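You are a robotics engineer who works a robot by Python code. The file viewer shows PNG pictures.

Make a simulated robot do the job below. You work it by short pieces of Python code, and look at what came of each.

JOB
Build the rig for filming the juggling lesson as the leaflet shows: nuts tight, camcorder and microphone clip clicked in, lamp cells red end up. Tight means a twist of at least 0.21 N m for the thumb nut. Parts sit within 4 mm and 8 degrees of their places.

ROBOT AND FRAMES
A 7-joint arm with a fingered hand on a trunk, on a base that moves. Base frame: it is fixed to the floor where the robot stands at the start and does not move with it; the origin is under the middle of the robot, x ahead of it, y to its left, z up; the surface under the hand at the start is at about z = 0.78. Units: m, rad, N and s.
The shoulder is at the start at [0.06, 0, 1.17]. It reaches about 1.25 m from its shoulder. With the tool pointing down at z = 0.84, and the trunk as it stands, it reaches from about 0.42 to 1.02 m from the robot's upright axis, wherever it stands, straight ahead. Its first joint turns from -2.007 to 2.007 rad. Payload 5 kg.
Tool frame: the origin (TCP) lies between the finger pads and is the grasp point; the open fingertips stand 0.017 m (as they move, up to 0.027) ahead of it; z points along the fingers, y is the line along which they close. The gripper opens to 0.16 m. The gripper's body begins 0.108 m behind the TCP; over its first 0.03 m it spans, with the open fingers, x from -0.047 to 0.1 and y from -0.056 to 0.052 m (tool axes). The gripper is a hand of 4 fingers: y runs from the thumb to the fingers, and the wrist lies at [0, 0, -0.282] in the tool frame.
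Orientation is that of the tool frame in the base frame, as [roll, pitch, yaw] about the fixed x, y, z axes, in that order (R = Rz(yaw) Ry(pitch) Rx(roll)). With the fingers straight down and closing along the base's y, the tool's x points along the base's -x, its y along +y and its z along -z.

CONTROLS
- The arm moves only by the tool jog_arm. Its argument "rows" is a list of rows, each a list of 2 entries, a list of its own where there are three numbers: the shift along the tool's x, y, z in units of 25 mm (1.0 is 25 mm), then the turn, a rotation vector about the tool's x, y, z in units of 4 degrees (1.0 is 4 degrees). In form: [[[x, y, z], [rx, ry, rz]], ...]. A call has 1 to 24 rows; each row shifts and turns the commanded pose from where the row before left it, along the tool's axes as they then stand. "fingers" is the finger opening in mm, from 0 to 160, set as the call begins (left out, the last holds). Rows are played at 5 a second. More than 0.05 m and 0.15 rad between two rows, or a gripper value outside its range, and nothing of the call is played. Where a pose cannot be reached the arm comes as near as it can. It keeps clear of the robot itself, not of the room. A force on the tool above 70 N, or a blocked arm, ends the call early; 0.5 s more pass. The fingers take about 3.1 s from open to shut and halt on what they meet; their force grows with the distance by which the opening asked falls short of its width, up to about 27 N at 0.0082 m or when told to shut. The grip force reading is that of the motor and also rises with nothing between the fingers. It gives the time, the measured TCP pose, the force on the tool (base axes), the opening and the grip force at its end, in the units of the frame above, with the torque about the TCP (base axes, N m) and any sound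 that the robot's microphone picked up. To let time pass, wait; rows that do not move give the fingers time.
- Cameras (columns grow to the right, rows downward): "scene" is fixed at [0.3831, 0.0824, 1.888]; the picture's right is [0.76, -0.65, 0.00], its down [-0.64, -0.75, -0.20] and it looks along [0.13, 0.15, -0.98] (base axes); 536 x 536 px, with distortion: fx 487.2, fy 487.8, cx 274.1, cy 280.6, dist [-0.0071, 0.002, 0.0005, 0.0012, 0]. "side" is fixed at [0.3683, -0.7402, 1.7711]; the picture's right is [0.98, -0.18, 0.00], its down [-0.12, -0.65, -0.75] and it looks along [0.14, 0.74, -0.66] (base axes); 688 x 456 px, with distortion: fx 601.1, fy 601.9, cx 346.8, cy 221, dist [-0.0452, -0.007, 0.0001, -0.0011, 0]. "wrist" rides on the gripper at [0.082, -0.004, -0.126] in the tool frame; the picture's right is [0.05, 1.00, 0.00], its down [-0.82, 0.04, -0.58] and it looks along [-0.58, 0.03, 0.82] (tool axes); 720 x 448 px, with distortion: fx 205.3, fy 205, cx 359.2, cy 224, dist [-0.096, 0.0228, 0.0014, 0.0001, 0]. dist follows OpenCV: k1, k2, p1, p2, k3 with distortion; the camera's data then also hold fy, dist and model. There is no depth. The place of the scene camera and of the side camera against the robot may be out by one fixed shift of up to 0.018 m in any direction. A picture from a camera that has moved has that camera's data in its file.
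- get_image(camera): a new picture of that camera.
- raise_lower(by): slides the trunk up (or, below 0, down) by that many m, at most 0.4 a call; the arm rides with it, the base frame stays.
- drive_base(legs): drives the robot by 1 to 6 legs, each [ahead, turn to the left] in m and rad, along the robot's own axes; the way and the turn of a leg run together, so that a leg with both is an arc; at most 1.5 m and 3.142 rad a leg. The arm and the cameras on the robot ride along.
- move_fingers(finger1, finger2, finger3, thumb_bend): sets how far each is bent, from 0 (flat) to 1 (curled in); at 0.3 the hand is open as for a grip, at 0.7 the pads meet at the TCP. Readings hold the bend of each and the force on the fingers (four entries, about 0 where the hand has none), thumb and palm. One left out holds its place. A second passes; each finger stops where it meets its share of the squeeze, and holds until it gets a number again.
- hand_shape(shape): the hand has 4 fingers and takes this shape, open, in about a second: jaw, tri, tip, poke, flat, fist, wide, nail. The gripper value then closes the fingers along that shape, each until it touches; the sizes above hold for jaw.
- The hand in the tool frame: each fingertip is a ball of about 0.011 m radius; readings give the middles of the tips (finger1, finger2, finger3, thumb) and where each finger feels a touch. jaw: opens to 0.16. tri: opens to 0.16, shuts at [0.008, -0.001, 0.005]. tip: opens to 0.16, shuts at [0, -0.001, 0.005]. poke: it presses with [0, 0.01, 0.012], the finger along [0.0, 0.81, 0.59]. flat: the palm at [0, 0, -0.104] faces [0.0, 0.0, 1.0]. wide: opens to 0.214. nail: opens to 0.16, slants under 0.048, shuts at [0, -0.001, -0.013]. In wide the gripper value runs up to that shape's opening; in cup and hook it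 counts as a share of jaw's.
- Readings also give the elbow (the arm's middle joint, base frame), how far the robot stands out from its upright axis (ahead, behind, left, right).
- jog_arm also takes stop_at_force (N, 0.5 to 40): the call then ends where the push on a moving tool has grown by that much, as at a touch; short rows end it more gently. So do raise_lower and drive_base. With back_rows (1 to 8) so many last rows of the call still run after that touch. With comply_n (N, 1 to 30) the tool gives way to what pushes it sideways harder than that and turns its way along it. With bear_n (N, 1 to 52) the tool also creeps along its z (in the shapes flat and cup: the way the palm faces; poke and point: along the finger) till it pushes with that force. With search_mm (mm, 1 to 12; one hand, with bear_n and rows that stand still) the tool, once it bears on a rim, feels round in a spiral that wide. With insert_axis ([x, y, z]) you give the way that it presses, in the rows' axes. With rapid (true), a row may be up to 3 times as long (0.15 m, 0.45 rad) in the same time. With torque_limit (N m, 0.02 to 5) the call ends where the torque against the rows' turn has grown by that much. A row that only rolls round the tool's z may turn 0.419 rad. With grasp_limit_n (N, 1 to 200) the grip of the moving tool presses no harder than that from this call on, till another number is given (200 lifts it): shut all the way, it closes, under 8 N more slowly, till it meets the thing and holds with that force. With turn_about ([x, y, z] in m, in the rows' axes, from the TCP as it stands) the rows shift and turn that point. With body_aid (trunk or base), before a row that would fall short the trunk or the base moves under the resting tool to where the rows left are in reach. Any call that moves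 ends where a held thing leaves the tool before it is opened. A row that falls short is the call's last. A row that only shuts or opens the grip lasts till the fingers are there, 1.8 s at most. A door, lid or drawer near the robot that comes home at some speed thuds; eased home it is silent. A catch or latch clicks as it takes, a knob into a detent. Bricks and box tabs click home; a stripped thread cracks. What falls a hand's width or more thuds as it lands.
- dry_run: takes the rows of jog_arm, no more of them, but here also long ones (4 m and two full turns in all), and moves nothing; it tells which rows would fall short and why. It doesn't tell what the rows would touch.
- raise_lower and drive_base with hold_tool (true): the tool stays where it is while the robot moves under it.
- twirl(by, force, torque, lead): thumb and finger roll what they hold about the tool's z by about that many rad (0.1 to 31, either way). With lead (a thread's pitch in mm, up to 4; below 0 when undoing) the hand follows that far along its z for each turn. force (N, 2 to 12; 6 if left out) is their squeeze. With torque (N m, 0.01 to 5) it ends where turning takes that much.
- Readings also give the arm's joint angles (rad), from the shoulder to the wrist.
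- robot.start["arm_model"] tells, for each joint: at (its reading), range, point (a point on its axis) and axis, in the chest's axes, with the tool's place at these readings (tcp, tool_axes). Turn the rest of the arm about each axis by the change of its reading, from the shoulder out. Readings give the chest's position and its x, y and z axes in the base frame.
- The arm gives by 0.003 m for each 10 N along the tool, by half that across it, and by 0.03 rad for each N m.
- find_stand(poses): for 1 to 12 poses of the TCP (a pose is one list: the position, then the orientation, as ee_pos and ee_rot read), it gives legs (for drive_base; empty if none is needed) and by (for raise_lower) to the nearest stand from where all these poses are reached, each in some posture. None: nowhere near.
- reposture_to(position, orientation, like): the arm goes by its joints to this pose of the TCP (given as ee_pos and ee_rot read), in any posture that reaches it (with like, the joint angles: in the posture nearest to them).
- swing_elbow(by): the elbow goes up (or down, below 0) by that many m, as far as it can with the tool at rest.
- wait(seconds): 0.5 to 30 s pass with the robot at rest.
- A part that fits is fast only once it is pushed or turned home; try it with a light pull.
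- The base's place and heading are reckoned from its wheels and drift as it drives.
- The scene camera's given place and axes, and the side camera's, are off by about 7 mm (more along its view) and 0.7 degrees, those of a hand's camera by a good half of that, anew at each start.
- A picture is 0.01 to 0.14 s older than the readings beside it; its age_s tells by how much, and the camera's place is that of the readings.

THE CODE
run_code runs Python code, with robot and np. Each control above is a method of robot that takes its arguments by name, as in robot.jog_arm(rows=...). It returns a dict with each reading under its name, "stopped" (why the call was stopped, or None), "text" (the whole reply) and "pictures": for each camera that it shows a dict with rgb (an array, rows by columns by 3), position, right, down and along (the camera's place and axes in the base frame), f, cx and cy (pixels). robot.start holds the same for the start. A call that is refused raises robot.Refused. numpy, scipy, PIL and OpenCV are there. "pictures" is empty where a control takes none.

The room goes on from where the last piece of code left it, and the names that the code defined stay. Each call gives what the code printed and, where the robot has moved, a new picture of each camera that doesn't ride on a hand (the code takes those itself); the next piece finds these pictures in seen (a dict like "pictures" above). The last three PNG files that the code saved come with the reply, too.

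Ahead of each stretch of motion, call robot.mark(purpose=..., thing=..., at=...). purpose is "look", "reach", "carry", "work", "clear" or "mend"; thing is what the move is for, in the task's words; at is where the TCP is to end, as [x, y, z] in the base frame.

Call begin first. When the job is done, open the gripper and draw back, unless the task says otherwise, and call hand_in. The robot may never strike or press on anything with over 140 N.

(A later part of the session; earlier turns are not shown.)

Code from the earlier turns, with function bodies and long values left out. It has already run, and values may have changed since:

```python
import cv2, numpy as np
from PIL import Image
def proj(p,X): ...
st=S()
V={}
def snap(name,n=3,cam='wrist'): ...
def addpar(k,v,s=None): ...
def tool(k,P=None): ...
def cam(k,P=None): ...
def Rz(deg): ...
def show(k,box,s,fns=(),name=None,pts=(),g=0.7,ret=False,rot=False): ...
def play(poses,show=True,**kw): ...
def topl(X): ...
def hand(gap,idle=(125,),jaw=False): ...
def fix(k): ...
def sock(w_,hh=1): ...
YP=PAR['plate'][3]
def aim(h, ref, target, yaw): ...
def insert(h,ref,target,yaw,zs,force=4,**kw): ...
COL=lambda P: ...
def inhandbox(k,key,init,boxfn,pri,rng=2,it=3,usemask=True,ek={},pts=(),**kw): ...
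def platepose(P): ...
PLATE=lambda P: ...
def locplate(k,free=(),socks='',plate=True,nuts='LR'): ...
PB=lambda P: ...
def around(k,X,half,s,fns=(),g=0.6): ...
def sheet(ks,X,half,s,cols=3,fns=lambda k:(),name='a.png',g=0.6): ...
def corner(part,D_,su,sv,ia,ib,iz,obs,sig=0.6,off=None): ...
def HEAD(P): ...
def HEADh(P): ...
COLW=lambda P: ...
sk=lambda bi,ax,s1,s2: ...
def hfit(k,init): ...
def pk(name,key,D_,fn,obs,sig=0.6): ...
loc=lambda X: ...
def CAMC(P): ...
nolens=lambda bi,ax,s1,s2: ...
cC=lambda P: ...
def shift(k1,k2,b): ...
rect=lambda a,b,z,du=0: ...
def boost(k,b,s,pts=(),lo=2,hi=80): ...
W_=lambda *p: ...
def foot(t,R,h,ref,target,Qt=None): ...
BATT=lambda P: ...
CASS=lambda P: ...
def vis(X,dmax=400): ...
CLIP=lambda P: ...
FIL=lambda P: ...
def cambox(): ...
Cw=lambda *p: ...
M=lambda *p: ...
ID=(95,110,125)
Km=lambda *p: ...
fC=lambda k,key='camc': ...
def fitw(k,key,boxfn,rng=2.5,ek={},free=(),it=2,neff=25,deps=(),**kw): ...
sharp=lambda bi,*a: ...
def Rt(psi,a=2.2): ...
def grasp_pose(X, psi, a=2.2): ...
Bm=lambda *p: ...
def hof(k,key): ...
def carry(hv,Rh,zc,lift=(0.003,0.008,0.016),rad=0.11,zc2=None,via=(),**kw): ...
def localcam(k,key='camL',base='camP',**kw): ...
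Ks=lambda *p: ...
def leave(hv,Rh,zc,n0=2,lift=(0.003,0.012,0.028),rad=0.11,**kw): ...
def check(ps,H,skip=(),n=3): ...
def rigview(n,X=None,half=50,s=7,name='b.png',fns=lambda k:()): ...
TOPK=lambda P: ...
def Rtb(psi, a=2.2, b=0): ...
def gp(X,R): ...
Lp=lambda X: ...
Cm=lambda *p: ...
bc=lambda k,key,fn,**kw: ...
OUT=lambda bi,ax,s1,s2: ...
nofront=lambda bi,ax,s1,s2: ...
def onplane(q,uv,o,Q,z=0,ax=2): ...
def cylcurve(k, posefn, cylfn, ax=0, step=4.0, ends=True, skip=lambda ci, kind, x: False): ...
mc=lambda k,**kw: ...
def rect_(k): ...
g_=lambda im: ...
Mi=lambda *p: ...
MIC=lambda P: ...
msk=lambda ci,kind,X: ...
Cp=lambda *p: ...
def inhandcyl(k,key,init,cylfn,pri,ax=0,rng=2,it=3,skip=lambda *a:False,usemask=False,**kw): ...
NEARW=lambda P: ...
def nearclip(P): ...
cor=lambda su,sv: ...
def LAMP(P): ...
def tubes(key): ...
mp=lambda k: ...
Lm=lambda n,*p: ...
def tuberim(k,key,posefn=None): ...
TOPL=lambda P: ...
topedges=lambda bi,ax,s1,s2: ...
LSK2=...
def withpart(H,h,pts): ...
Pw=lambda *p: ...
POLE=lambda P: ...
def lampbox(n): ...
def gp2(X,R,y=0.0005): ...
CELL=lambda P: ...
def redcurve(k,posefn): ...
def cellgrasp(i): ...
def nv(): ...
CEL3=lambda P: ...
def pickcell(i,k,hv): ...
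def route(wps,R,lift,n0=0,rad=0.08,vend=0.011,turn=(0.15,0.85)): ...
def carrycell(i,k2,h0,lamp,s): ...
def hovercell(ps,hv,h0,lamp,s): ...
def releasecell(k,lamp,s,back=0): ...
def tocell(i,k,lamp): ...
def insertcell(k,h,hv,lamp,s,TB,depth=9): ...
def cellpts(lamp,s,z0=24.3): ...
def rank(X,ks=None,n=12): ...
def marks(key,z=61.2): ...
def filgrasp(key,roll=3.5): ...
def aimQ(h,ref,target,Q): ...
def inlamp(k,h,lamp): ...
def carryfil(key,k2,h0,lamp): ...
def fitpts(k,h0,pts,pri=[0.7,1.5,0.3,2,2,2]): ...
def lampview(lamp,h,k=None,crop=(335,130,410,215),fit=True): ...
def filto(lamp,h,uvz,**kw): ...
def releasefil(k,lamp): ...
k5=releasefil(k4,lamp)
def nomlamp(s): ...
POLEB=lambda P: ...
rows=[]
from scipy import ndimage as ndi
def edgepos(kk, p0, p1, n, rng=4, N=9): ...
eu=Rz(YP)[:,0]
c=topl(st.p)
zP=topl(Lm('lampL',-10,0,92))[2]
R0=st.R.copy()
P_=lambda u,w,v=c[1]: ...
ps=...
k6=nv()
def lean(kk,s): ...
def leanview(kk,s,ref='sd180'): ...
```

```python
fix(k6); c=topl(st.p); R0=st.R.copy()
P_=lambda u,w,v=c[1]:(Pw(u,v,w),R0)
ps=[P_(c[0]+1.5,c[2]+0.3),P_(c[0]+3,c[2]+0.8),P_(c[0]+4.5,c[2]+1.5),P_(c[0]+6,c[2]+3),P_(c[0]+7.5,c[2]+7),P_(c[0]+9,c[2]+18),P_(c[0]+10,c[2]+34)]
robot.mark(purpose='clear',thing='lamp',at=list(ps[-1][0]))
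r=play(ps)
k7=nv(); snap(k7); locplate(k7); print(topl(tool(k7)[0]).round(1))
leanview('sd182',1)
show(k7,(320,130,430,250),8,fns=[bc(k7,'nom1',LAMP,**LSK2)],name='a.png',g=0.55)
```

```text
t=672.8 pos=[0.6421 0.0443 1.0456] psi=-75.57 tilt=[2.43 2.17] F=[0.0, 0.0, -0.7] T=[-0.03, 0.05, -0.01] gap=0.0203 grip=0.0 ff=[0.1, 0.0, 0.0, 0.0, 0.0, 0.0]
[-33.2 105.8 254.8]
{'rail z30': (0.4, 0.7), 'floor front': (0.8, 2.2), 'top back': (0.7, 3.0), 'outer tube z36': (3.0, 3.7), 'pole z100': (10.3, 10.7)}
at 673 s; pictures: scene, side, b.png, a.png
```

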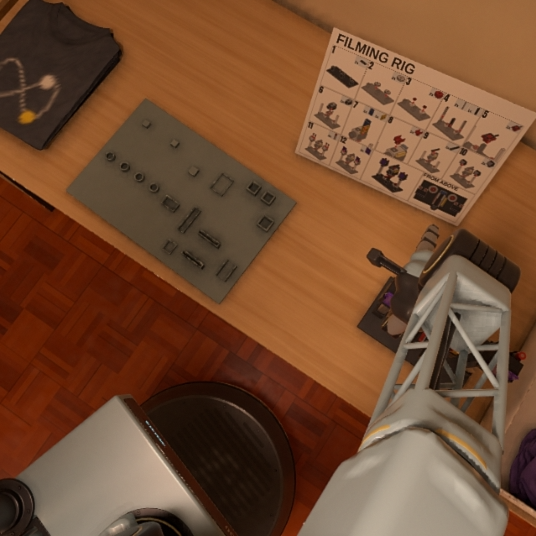

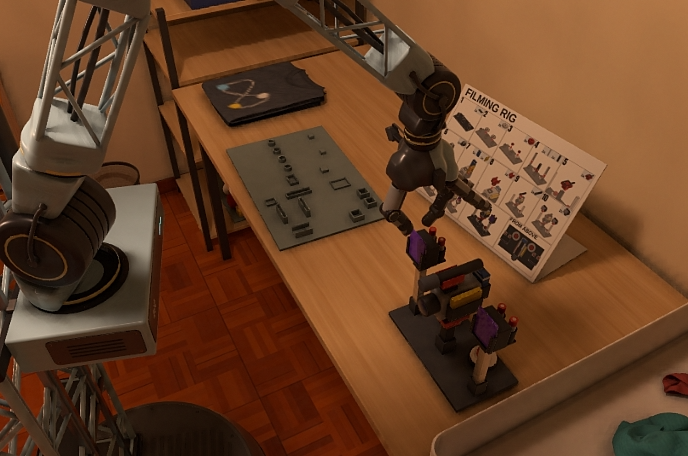

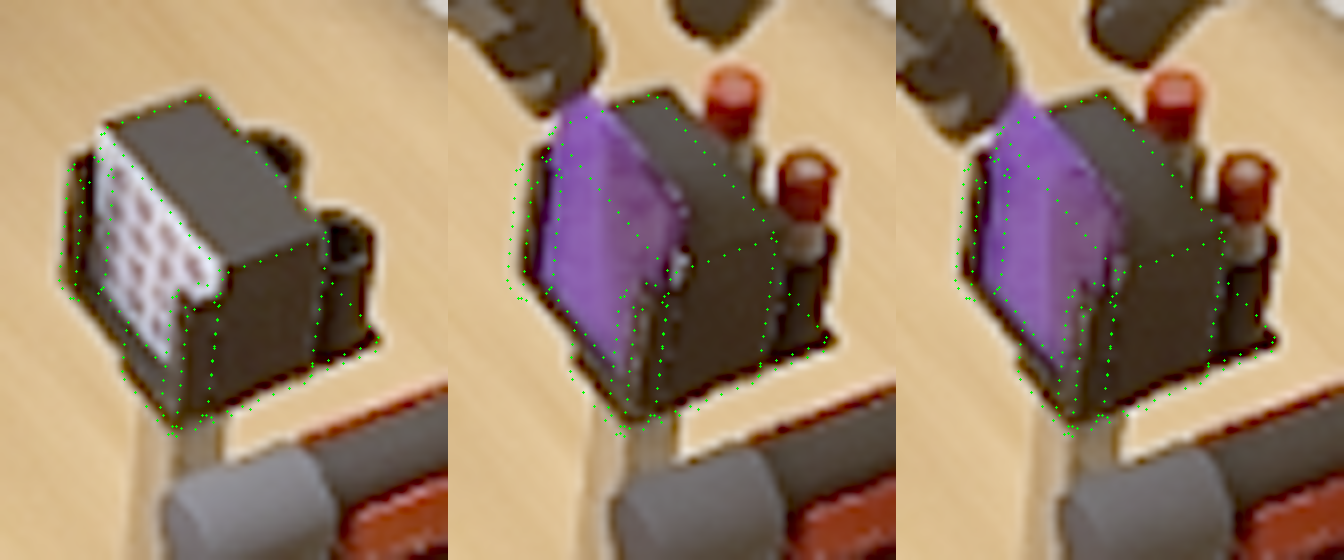

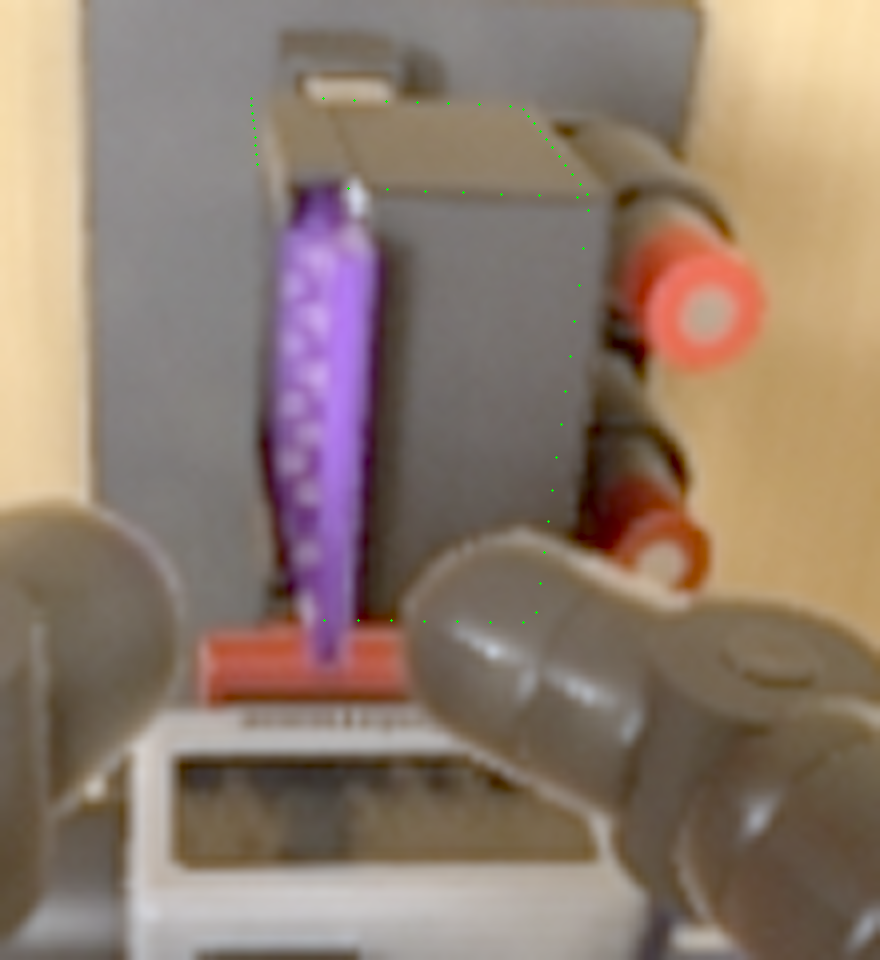

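```python
fix(k7); Rr=Rtb(-75.1,2.0,0); hv=Pw(-24,-107.5,250)
ps=route([np.r_[Pw(-28,60,0)[:2],1.07],np.r_[Pw(-25,-60,0)[:2],1.07],hv+[0,0,0.02],hv],Rr,(),rad=0.05); check(ps,hand(20,ID),n=5)
robot.mark(purpose='reach',thing='lamp',at=list(Pw(-30,-107.5,222)))
r=play(ps); k8=nv(); snap(k8); locplate(k8); print(topl(tool(k8)[0]).round(1))
leanview('sd183',1)
show(k8,(320,130,430,250),8,fns=[bc(k8,'nom-1',LAMP,**LSK2)],name='a.png',g=0.55)
```

```text
rows 8
[(23.7, 'lampRfil', 'th', 7), (29.6, 'lampLfil', 'f2', 1), (33.0, 'micP', 'th', 3)]
t=675.0 pos=[ 0.7054 -0.1589  1.0407] psi=-75.21 tilt=[1.93 0.69] F=[0.4, 0.1, 0.4] T=[0.0, -0.02, -0.02] gap=0.0203 grip=0.1 ff=[0.0, 0.1, 0.0, 0.1, 0.0, 0.0]
[ -22.5 -105.7  251.2]
{'rail z30': (0.4, 0.7), 'floor front': (0.8, 2.1), 'top back': (0.7, 3.0), 'outer tube z36': (3.0, 3.7), 'pole z100': (10.3, 10.7)}
at 675 s; pictures: scene, side, b.png, a.png
```

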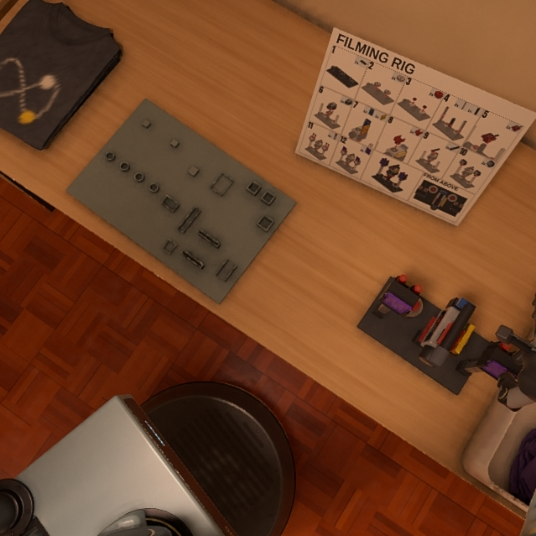

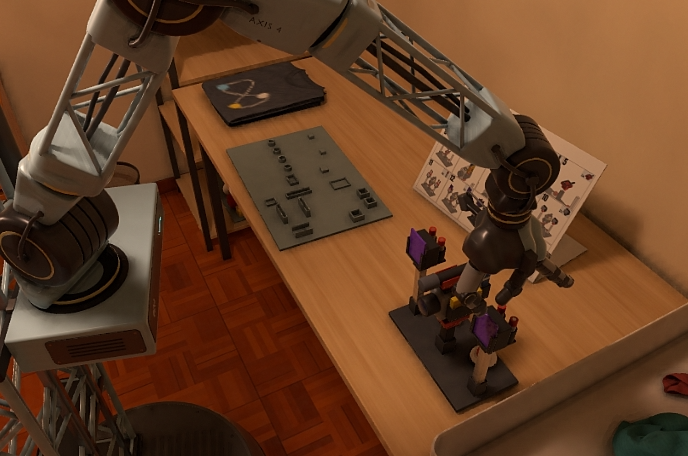

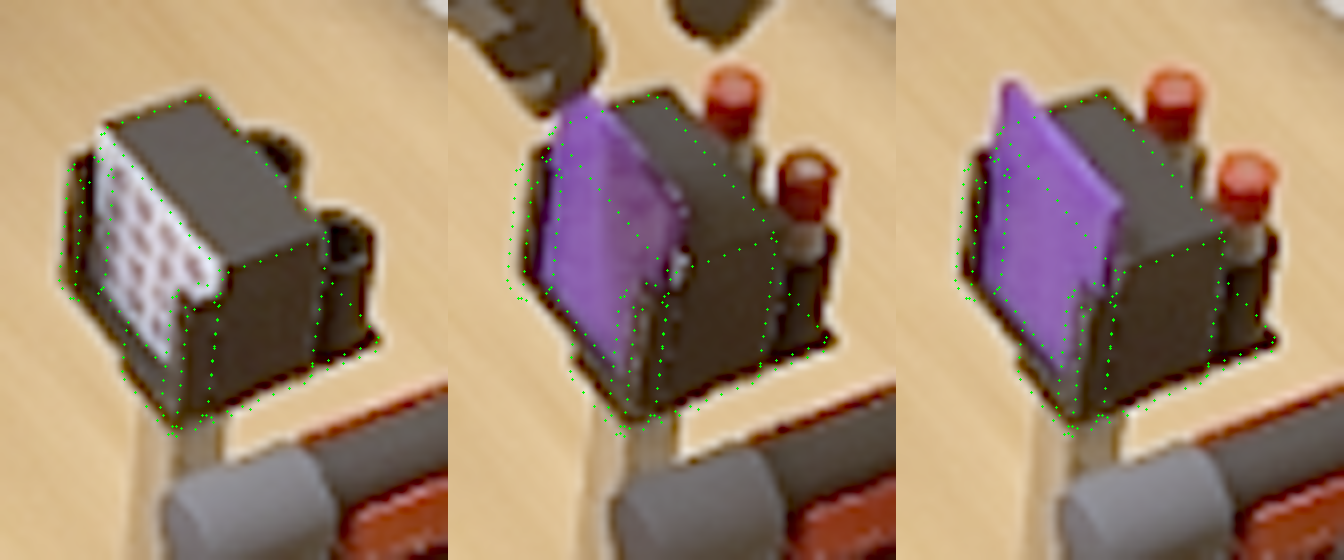

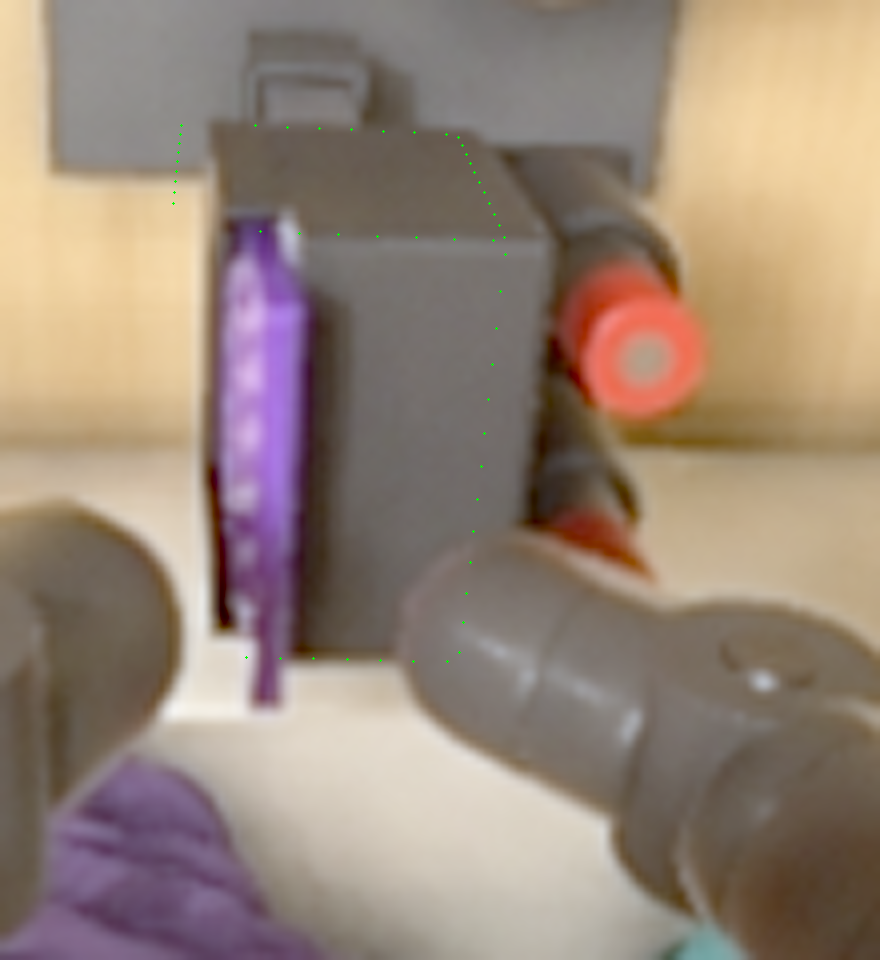

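```python
fix(k8); c=topl(st.p); R0=st.R.copy(); zP=222.3
P_=lambda u,w,v=-107.3:(Pw(u,v,w),R0)
ps=[P_(c[0]-1.5,c[2]-11),P_(-25.5,zP+8),P_(-27.5,zP+2),P_(-30.5,zP),P_(-33.5,zP),P_(-36.5,zP),P_(-39,zP),P_(-41.2,zP),P_(-42.5,zP)]
robot.mark(purpose='work',thing='lamp',at=list(ps[-1][0]))
r=play(ps,stop_at_force=2.5)
k6=nv(); snap(k6); locplate(k6); print(topl(tool(k6)[0]).round(1))
leanview('sd184',-1)
show(k6,(320,140,430,260),8,fns=[bc(k6,'nom-1',LAMP,**LSK2)],name='a.png',g=0.55)
```

```text
t=677.5 pos=[ 0.6861 -0.1655  1.0117] psi=-75.27 tilt=[2.08 0.78] F=[-0.4, -0.5, -0.5] T=[0.03, -0.02, 0.01] gap=0.0203 grip=0.1 ff=[0.0, 0.2, 0.0, 0.0, 0.0, 0.1] || touch: [-, [-0.0004, 0.0104, 0.0078], -, -]
[ -43.  -108.1  221.5]
{'rail z30': (5.3, 12.0), 'floor front': (9.4, 3.8), 'top back': (1.1, 8.3), 'outer tube z36': (5.0, 2.5), 'pole z100': (12.0, 11.8)}
at 677 s; pictures: scene, side, b.png, a.png
```

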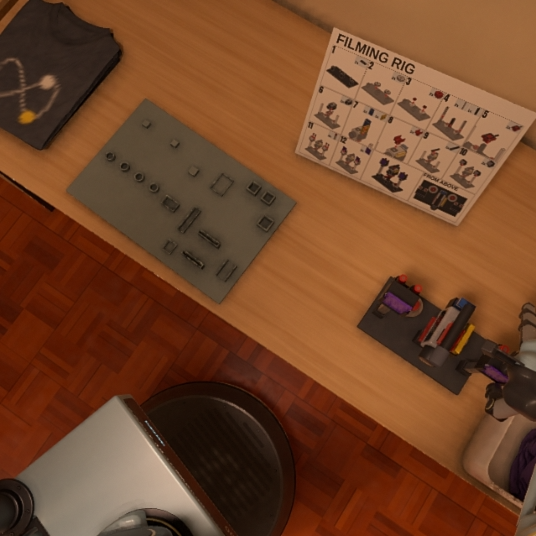

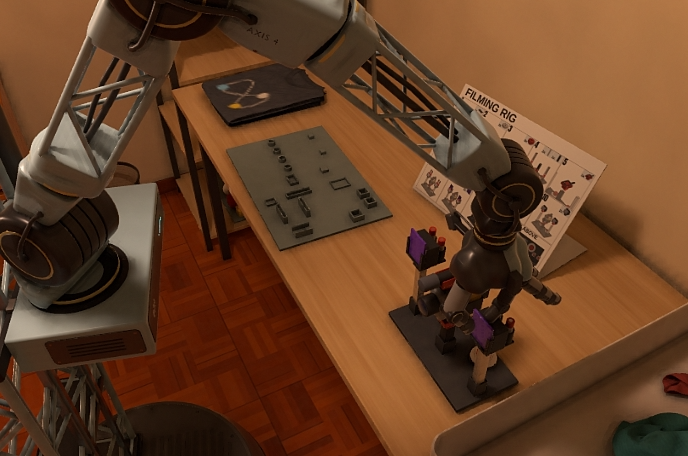

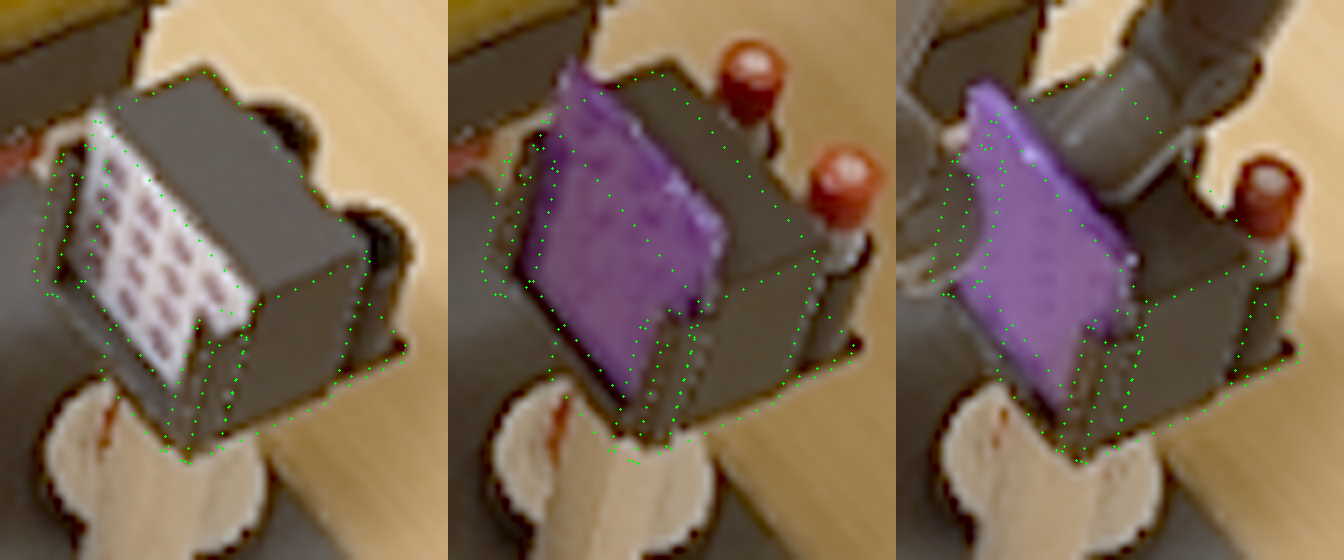

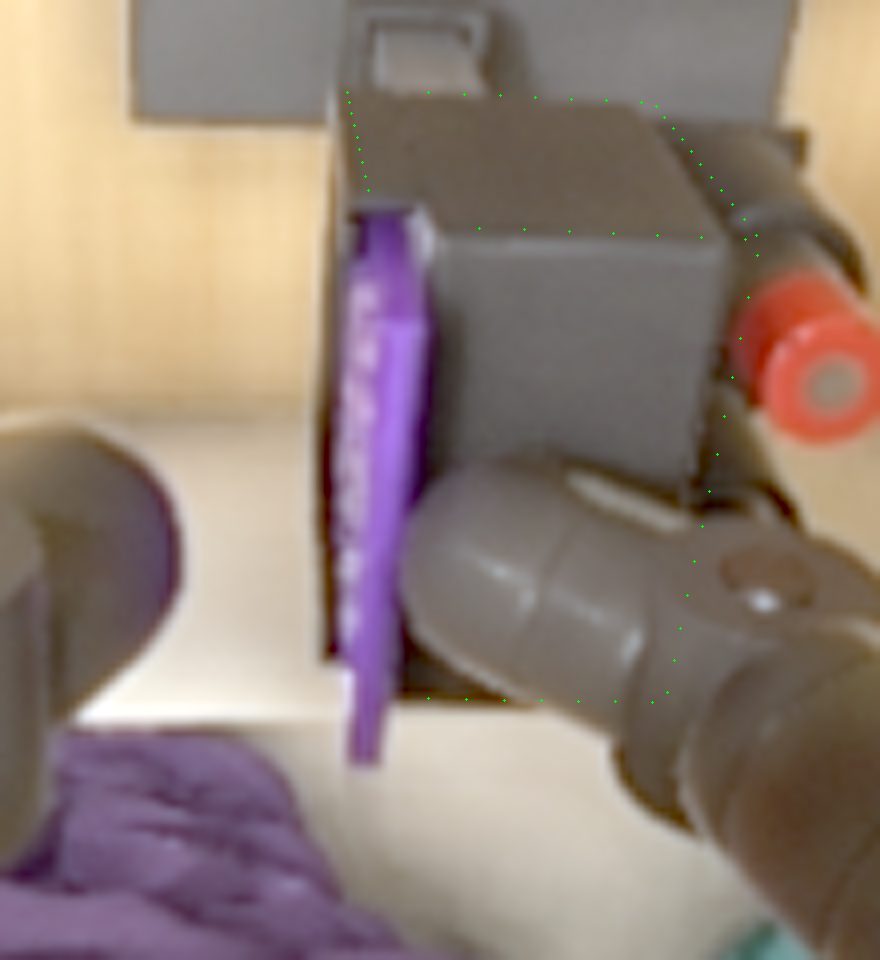

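```python
fix(k6); c=topl(st.p); R0=st.R.copy()
P_=lambda u,w,v=c[1]:(Pw(u,v,w),R0)
ps=[P_(c[0]+1.2,c[2]+0.3),P_(c[0]+2.4,c[2]+0.6),P_(c[0]+3.6,c[2]+1.0),P_(c[0]+4.8,c[2]+1.6),P_(c[0]+6,c[2]+3),P_(c[0]+7.5,c[2]+7),P_(c[0]+9,c[2]+18),P_(c[0]+10,c[2]+34)]
robot.mark(purpose='clear',thing='lamp',at=list(ps[-1][0]))
r=play(ps)
k7=nv(); snap(k7); locplate(k7); print(topl(tool(k7)[0]).round(1))
leanview('sd185',-1)
show(k7,(320,130,430,250),8,fns=[bc(k7,'nom-1',LAMP,**LSK2)],name='a.png',g=0.55)
```

```text
t=679.4 pos=[ 0.6962 -0.1632  1.0457] psi=-75.15 tilt=[2.11 0.68] F=[0.2, 0.1, 0.6] T=[0.01, 0.04, -0.01] gap=0.0203 grip=0.0 ff=[0.1, 0.0, 0.0, 0.0, 0.1, 0.0]
[ -32.7 -107.6  256.2]
{'rail z30': (5.3, 6.7), 'floor front': (9.4, 7.5), 'top back': (1.1, 3.4), 'outer tube z36': (5.0, 6.8), 'pole z100': (12.0, 12.0)}
at 679 s; pictures: scene, side, b.png, a.png
```

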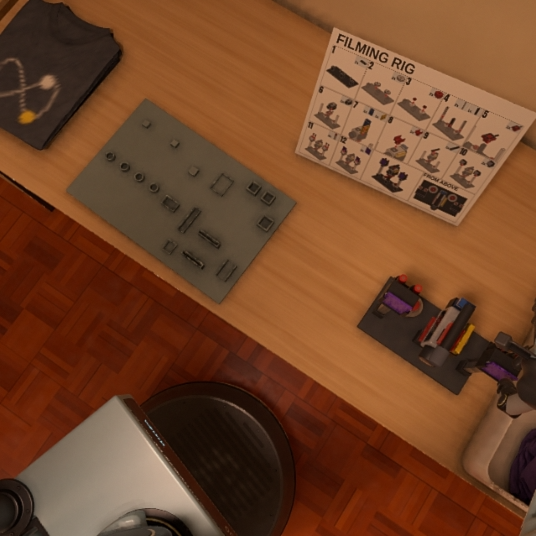

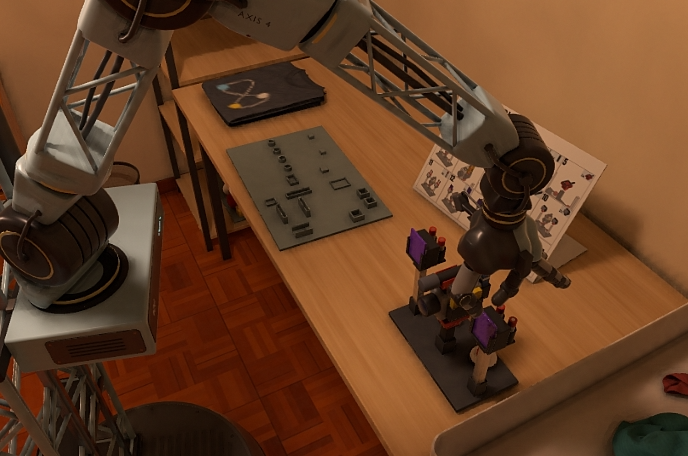

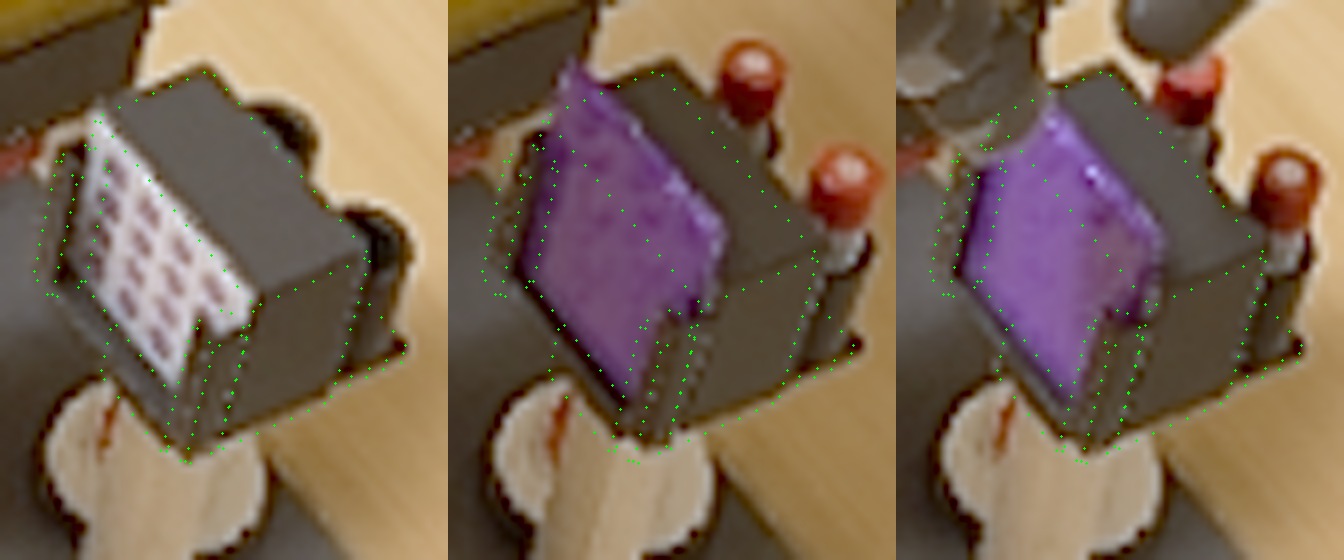

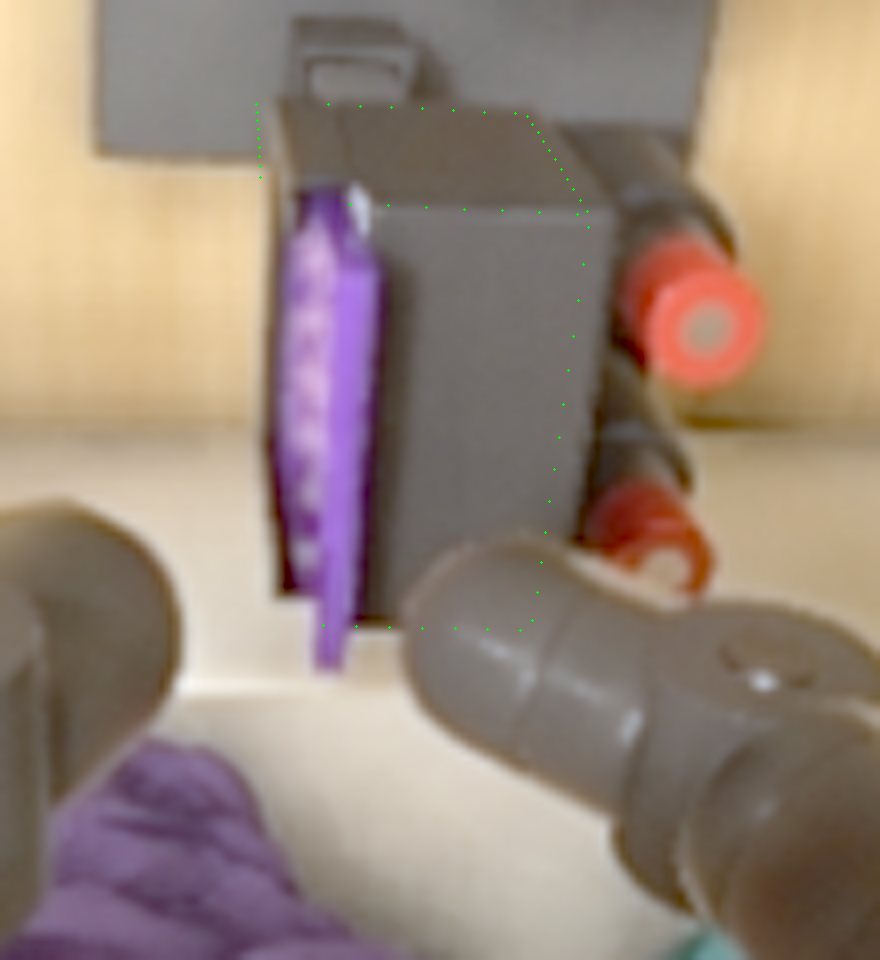

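```python
fix(k7); hv=np.array([0.50,0.30,1.12])
ps=route([st.p+[-0.005,0.01,0.06],np.r_[Pw(-70,60,0)[:2],1.125],hv],st.R,(),rad=0.06); check(ps,hand(100,ID),n=4)
robot.mark(purpose='clear',thing='rig',at=list(hv))
r=play(ps,fingers=100); k9=nv(); snap(k9,3)
snap('sd190',8,'side'); snap('sc190',8,'scene')
lean('sd190',1); lean('sd190',-1)
Image.fromarray(np.hstack([show('sd190',(375,215,535,420),5,g=0.6),show('sc190',(345,260,536,410),4,g=0.6).repeat(1,0)[:0] if False else cv2.resize(show('sc190',(345,260,536,410),4,g=0.6),(640,503)).tolist() and np.pad(cv2.resize(show('sc190',(345,260,536,410),4,g=0.6),(640,503)),((0,1025-503),(0,0),(0,0)))])).save('a.png')
show(k9,(0,0,720,448),2,name='b.png',g=0.7)
```

```text
rows 15
[(49.5, 'lampRc1', 'f2', 1), (83.2, 'micP', 'f1', 3), (101.0, 'lampLfil', 'f2', 7)]
t=682.9 pos=[0.499  0.2997 1.1198] psi=-75.27 tilt=[2.08 0.78] F=[0.3, -0.8, 0.5] T=[-0.01, -0.01, -0.03] gap=0.0984 grip=0.1 ff=[0.1, 0.0, 0.1, 0.0, 0.0, 0.1]
{'rail z30': (0.4, 0.7), 'floor front': (0.8, 2.4), 'top back': (0.7, 3.1), 'outer tube z36': (3.0, 3.8), 'pole z100': (10.3, -0.7)}
{'rail z30': (5.3, 10.0), 'floor front': (9.4, 7.7), 'top back': (1.1, 3.4), 'outer tube z36': (5.0, 6.8), 'pole z100': (12.0, -1.5)}
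at 683 s; pictures: scene, side, a.png, b.png
```

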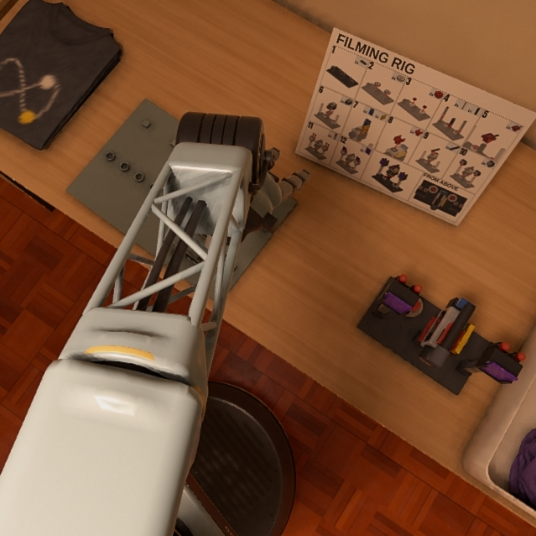

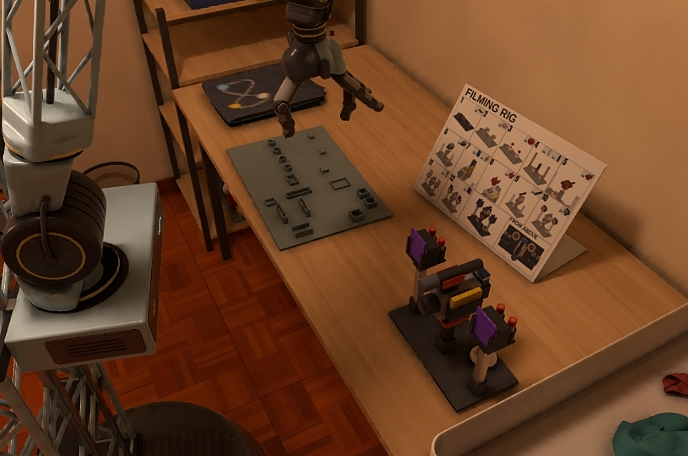

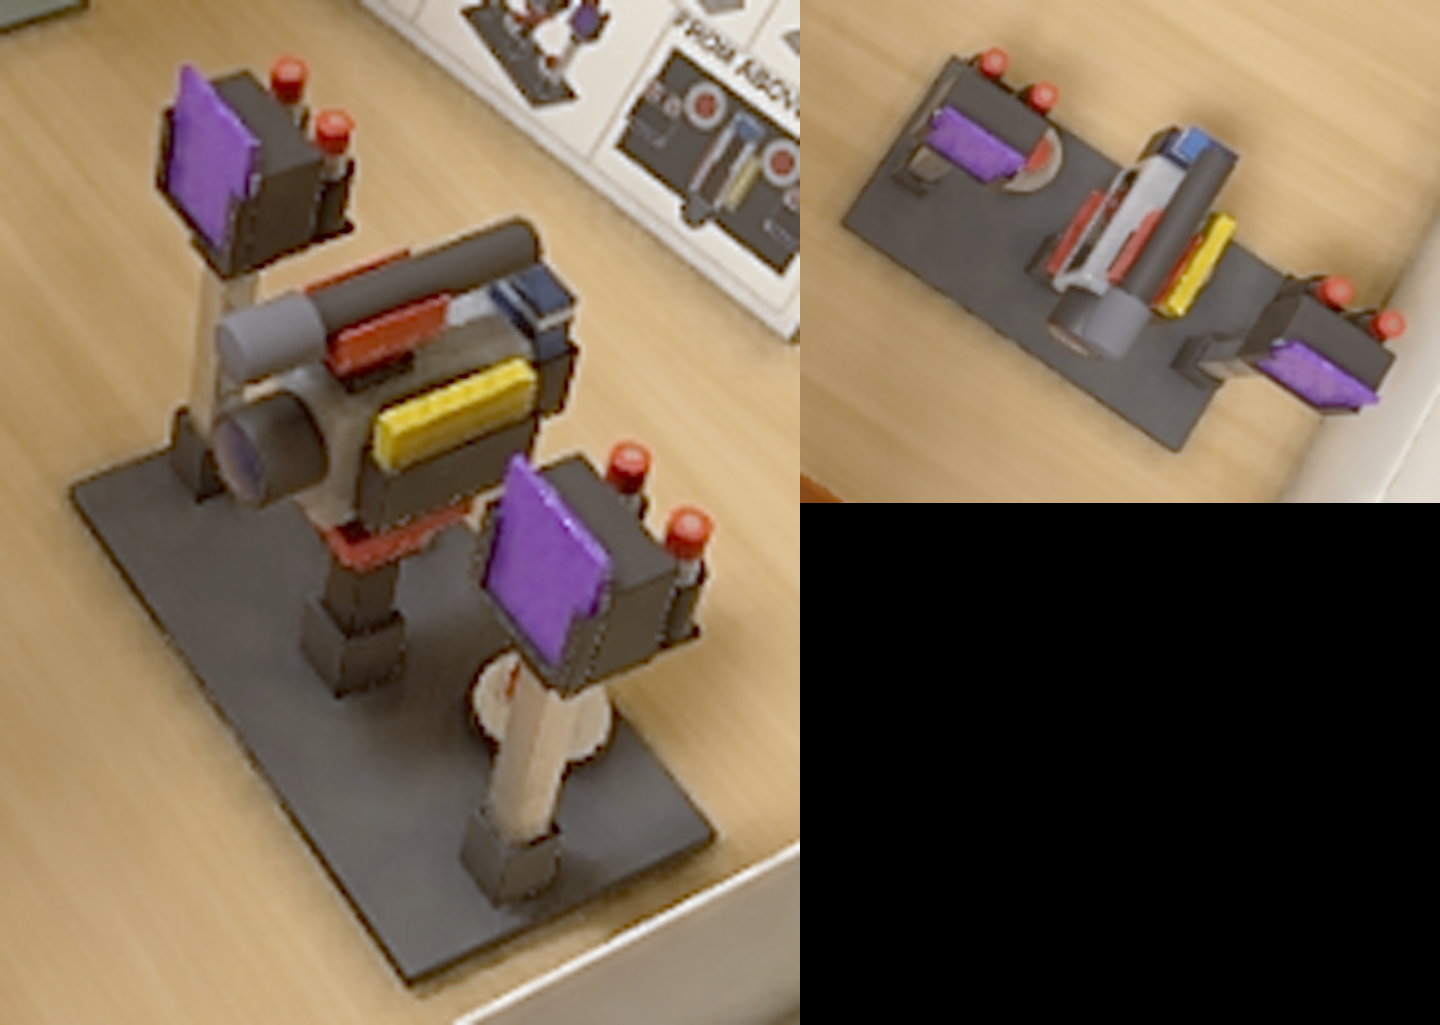

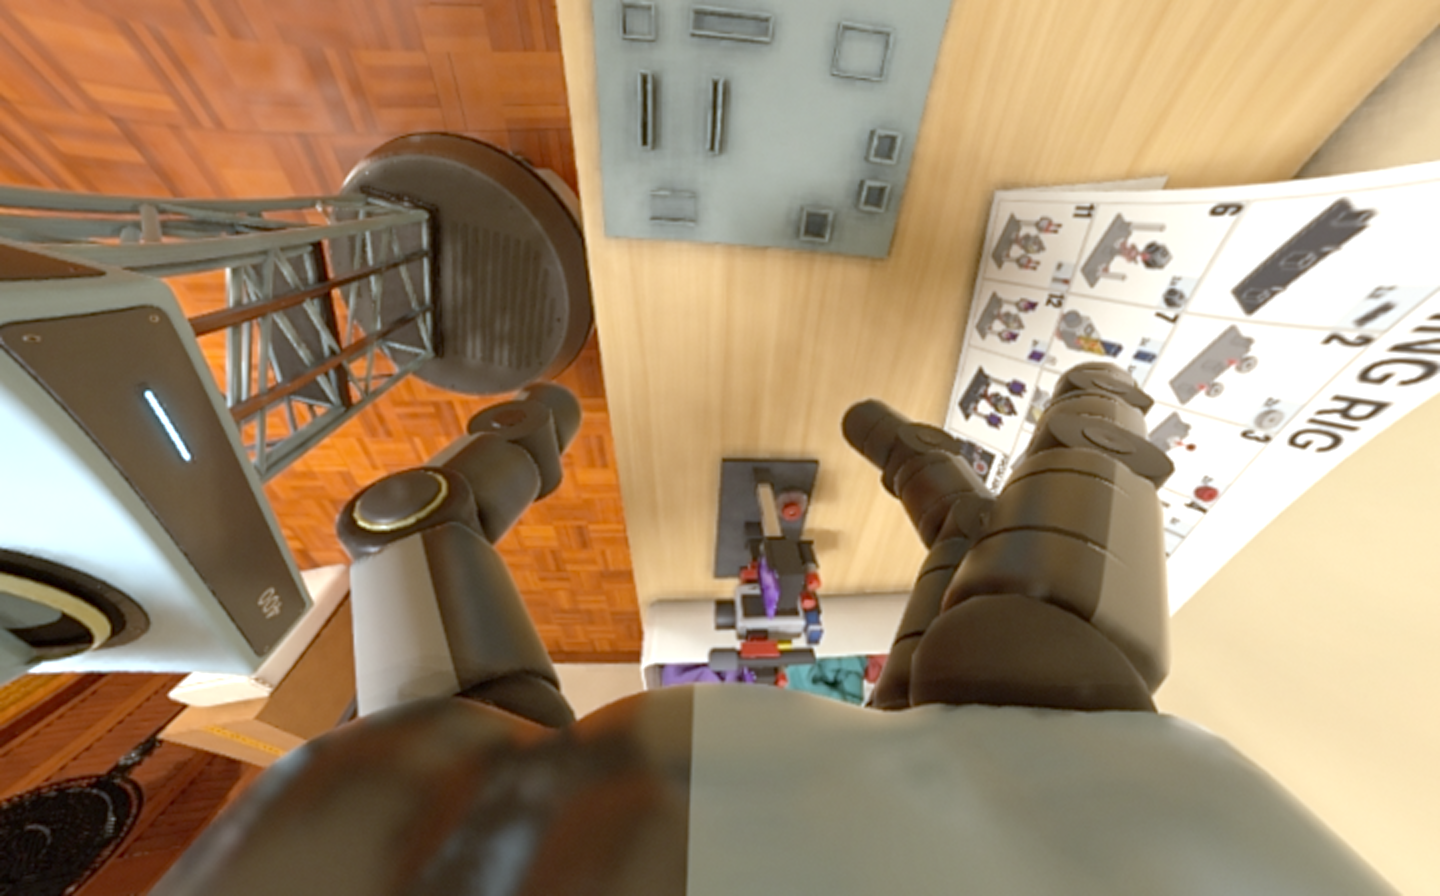

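```python
def diffim(a,b,box,s):
    x0,y0,x1,y1=box; A=V[a]['rgb'][y0:y1,x0:x1].astype(np.float32).mean(2); B=V[b]['rgb'][y0:y1,x0:x1].astype(np.float32).mean(2)
    B*=np.median(A)/np.median(B); return cv2.resize(np.stack([A,B,B],2)*1.8,None,fx=s,fy=s,interpolation=cv2.INTER_CUBIC).clip(0,255).astype(np.uint8)
Image.fromarray(diffim('sd0','sd190',(0,0,688,456),2)).save('a.png')
Image.fromarray(np.hstack([diffim('sd140','sd190',(385,220,525,415),5),show('sd190',(460,170,600,365),5,g=0.7)])).save('b.png')
Image.fromarray(show('sc190',(295,120,480,230),7,g=0.7)).save('c.png')
```

```text
at 683 s; pictures: a.png, b.png, c.png
```

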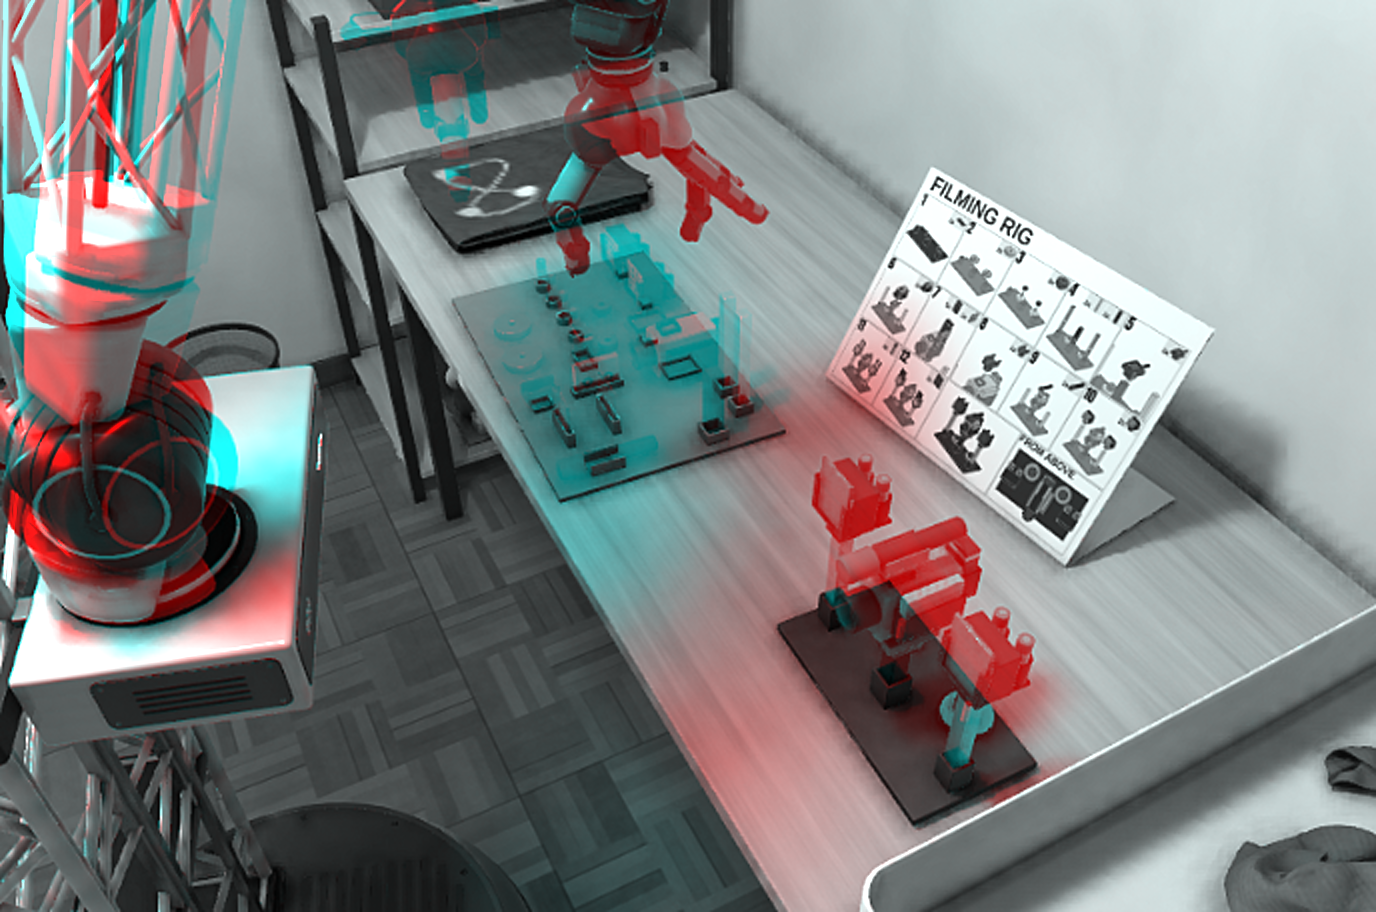

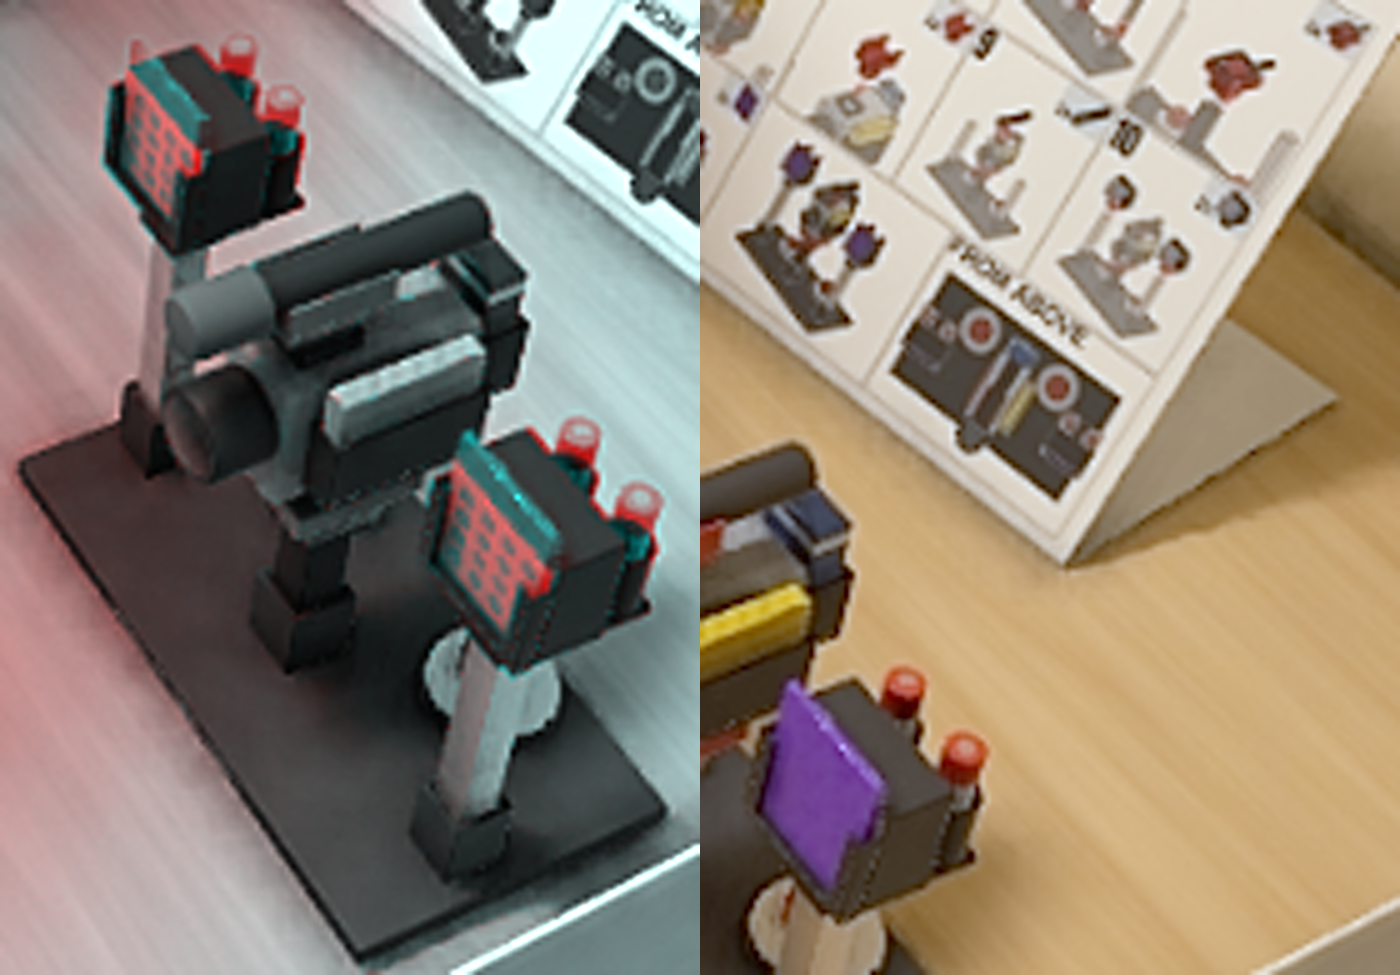

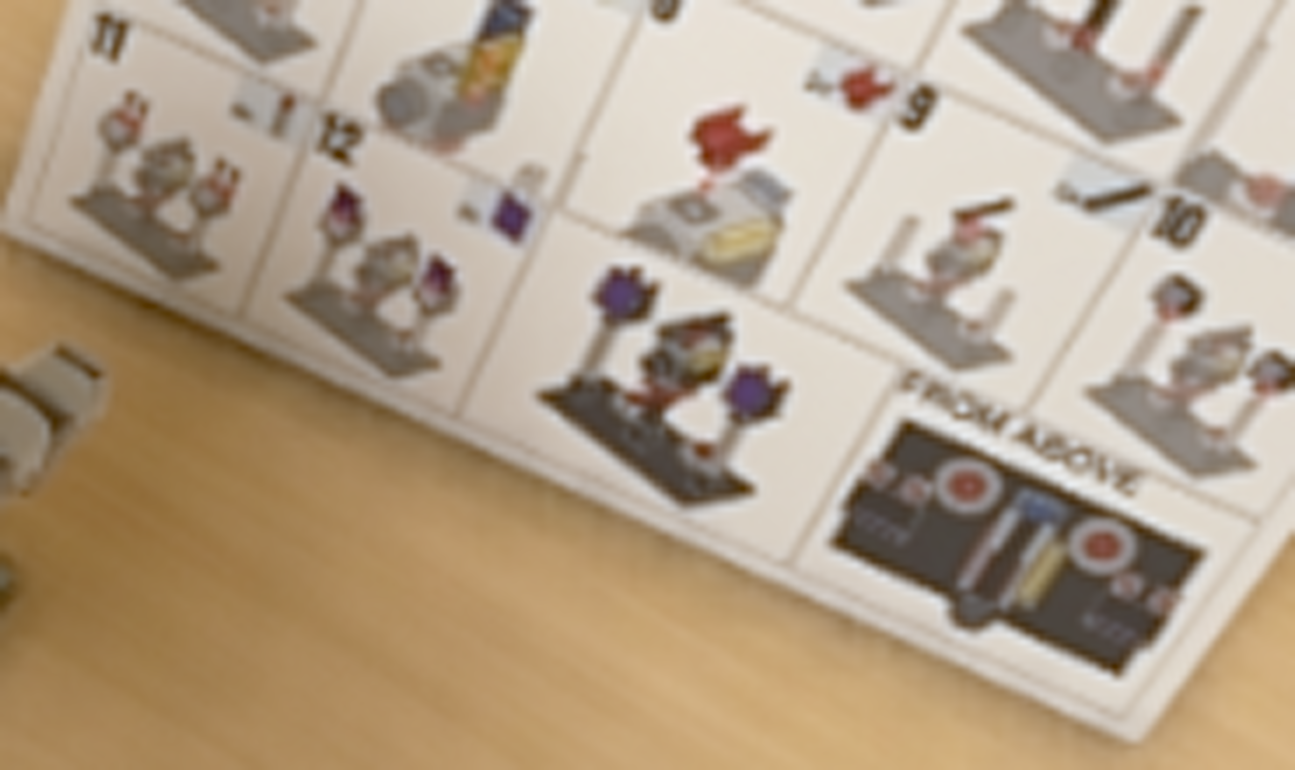

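Request:
hand_in()

```text
Handed in.
```

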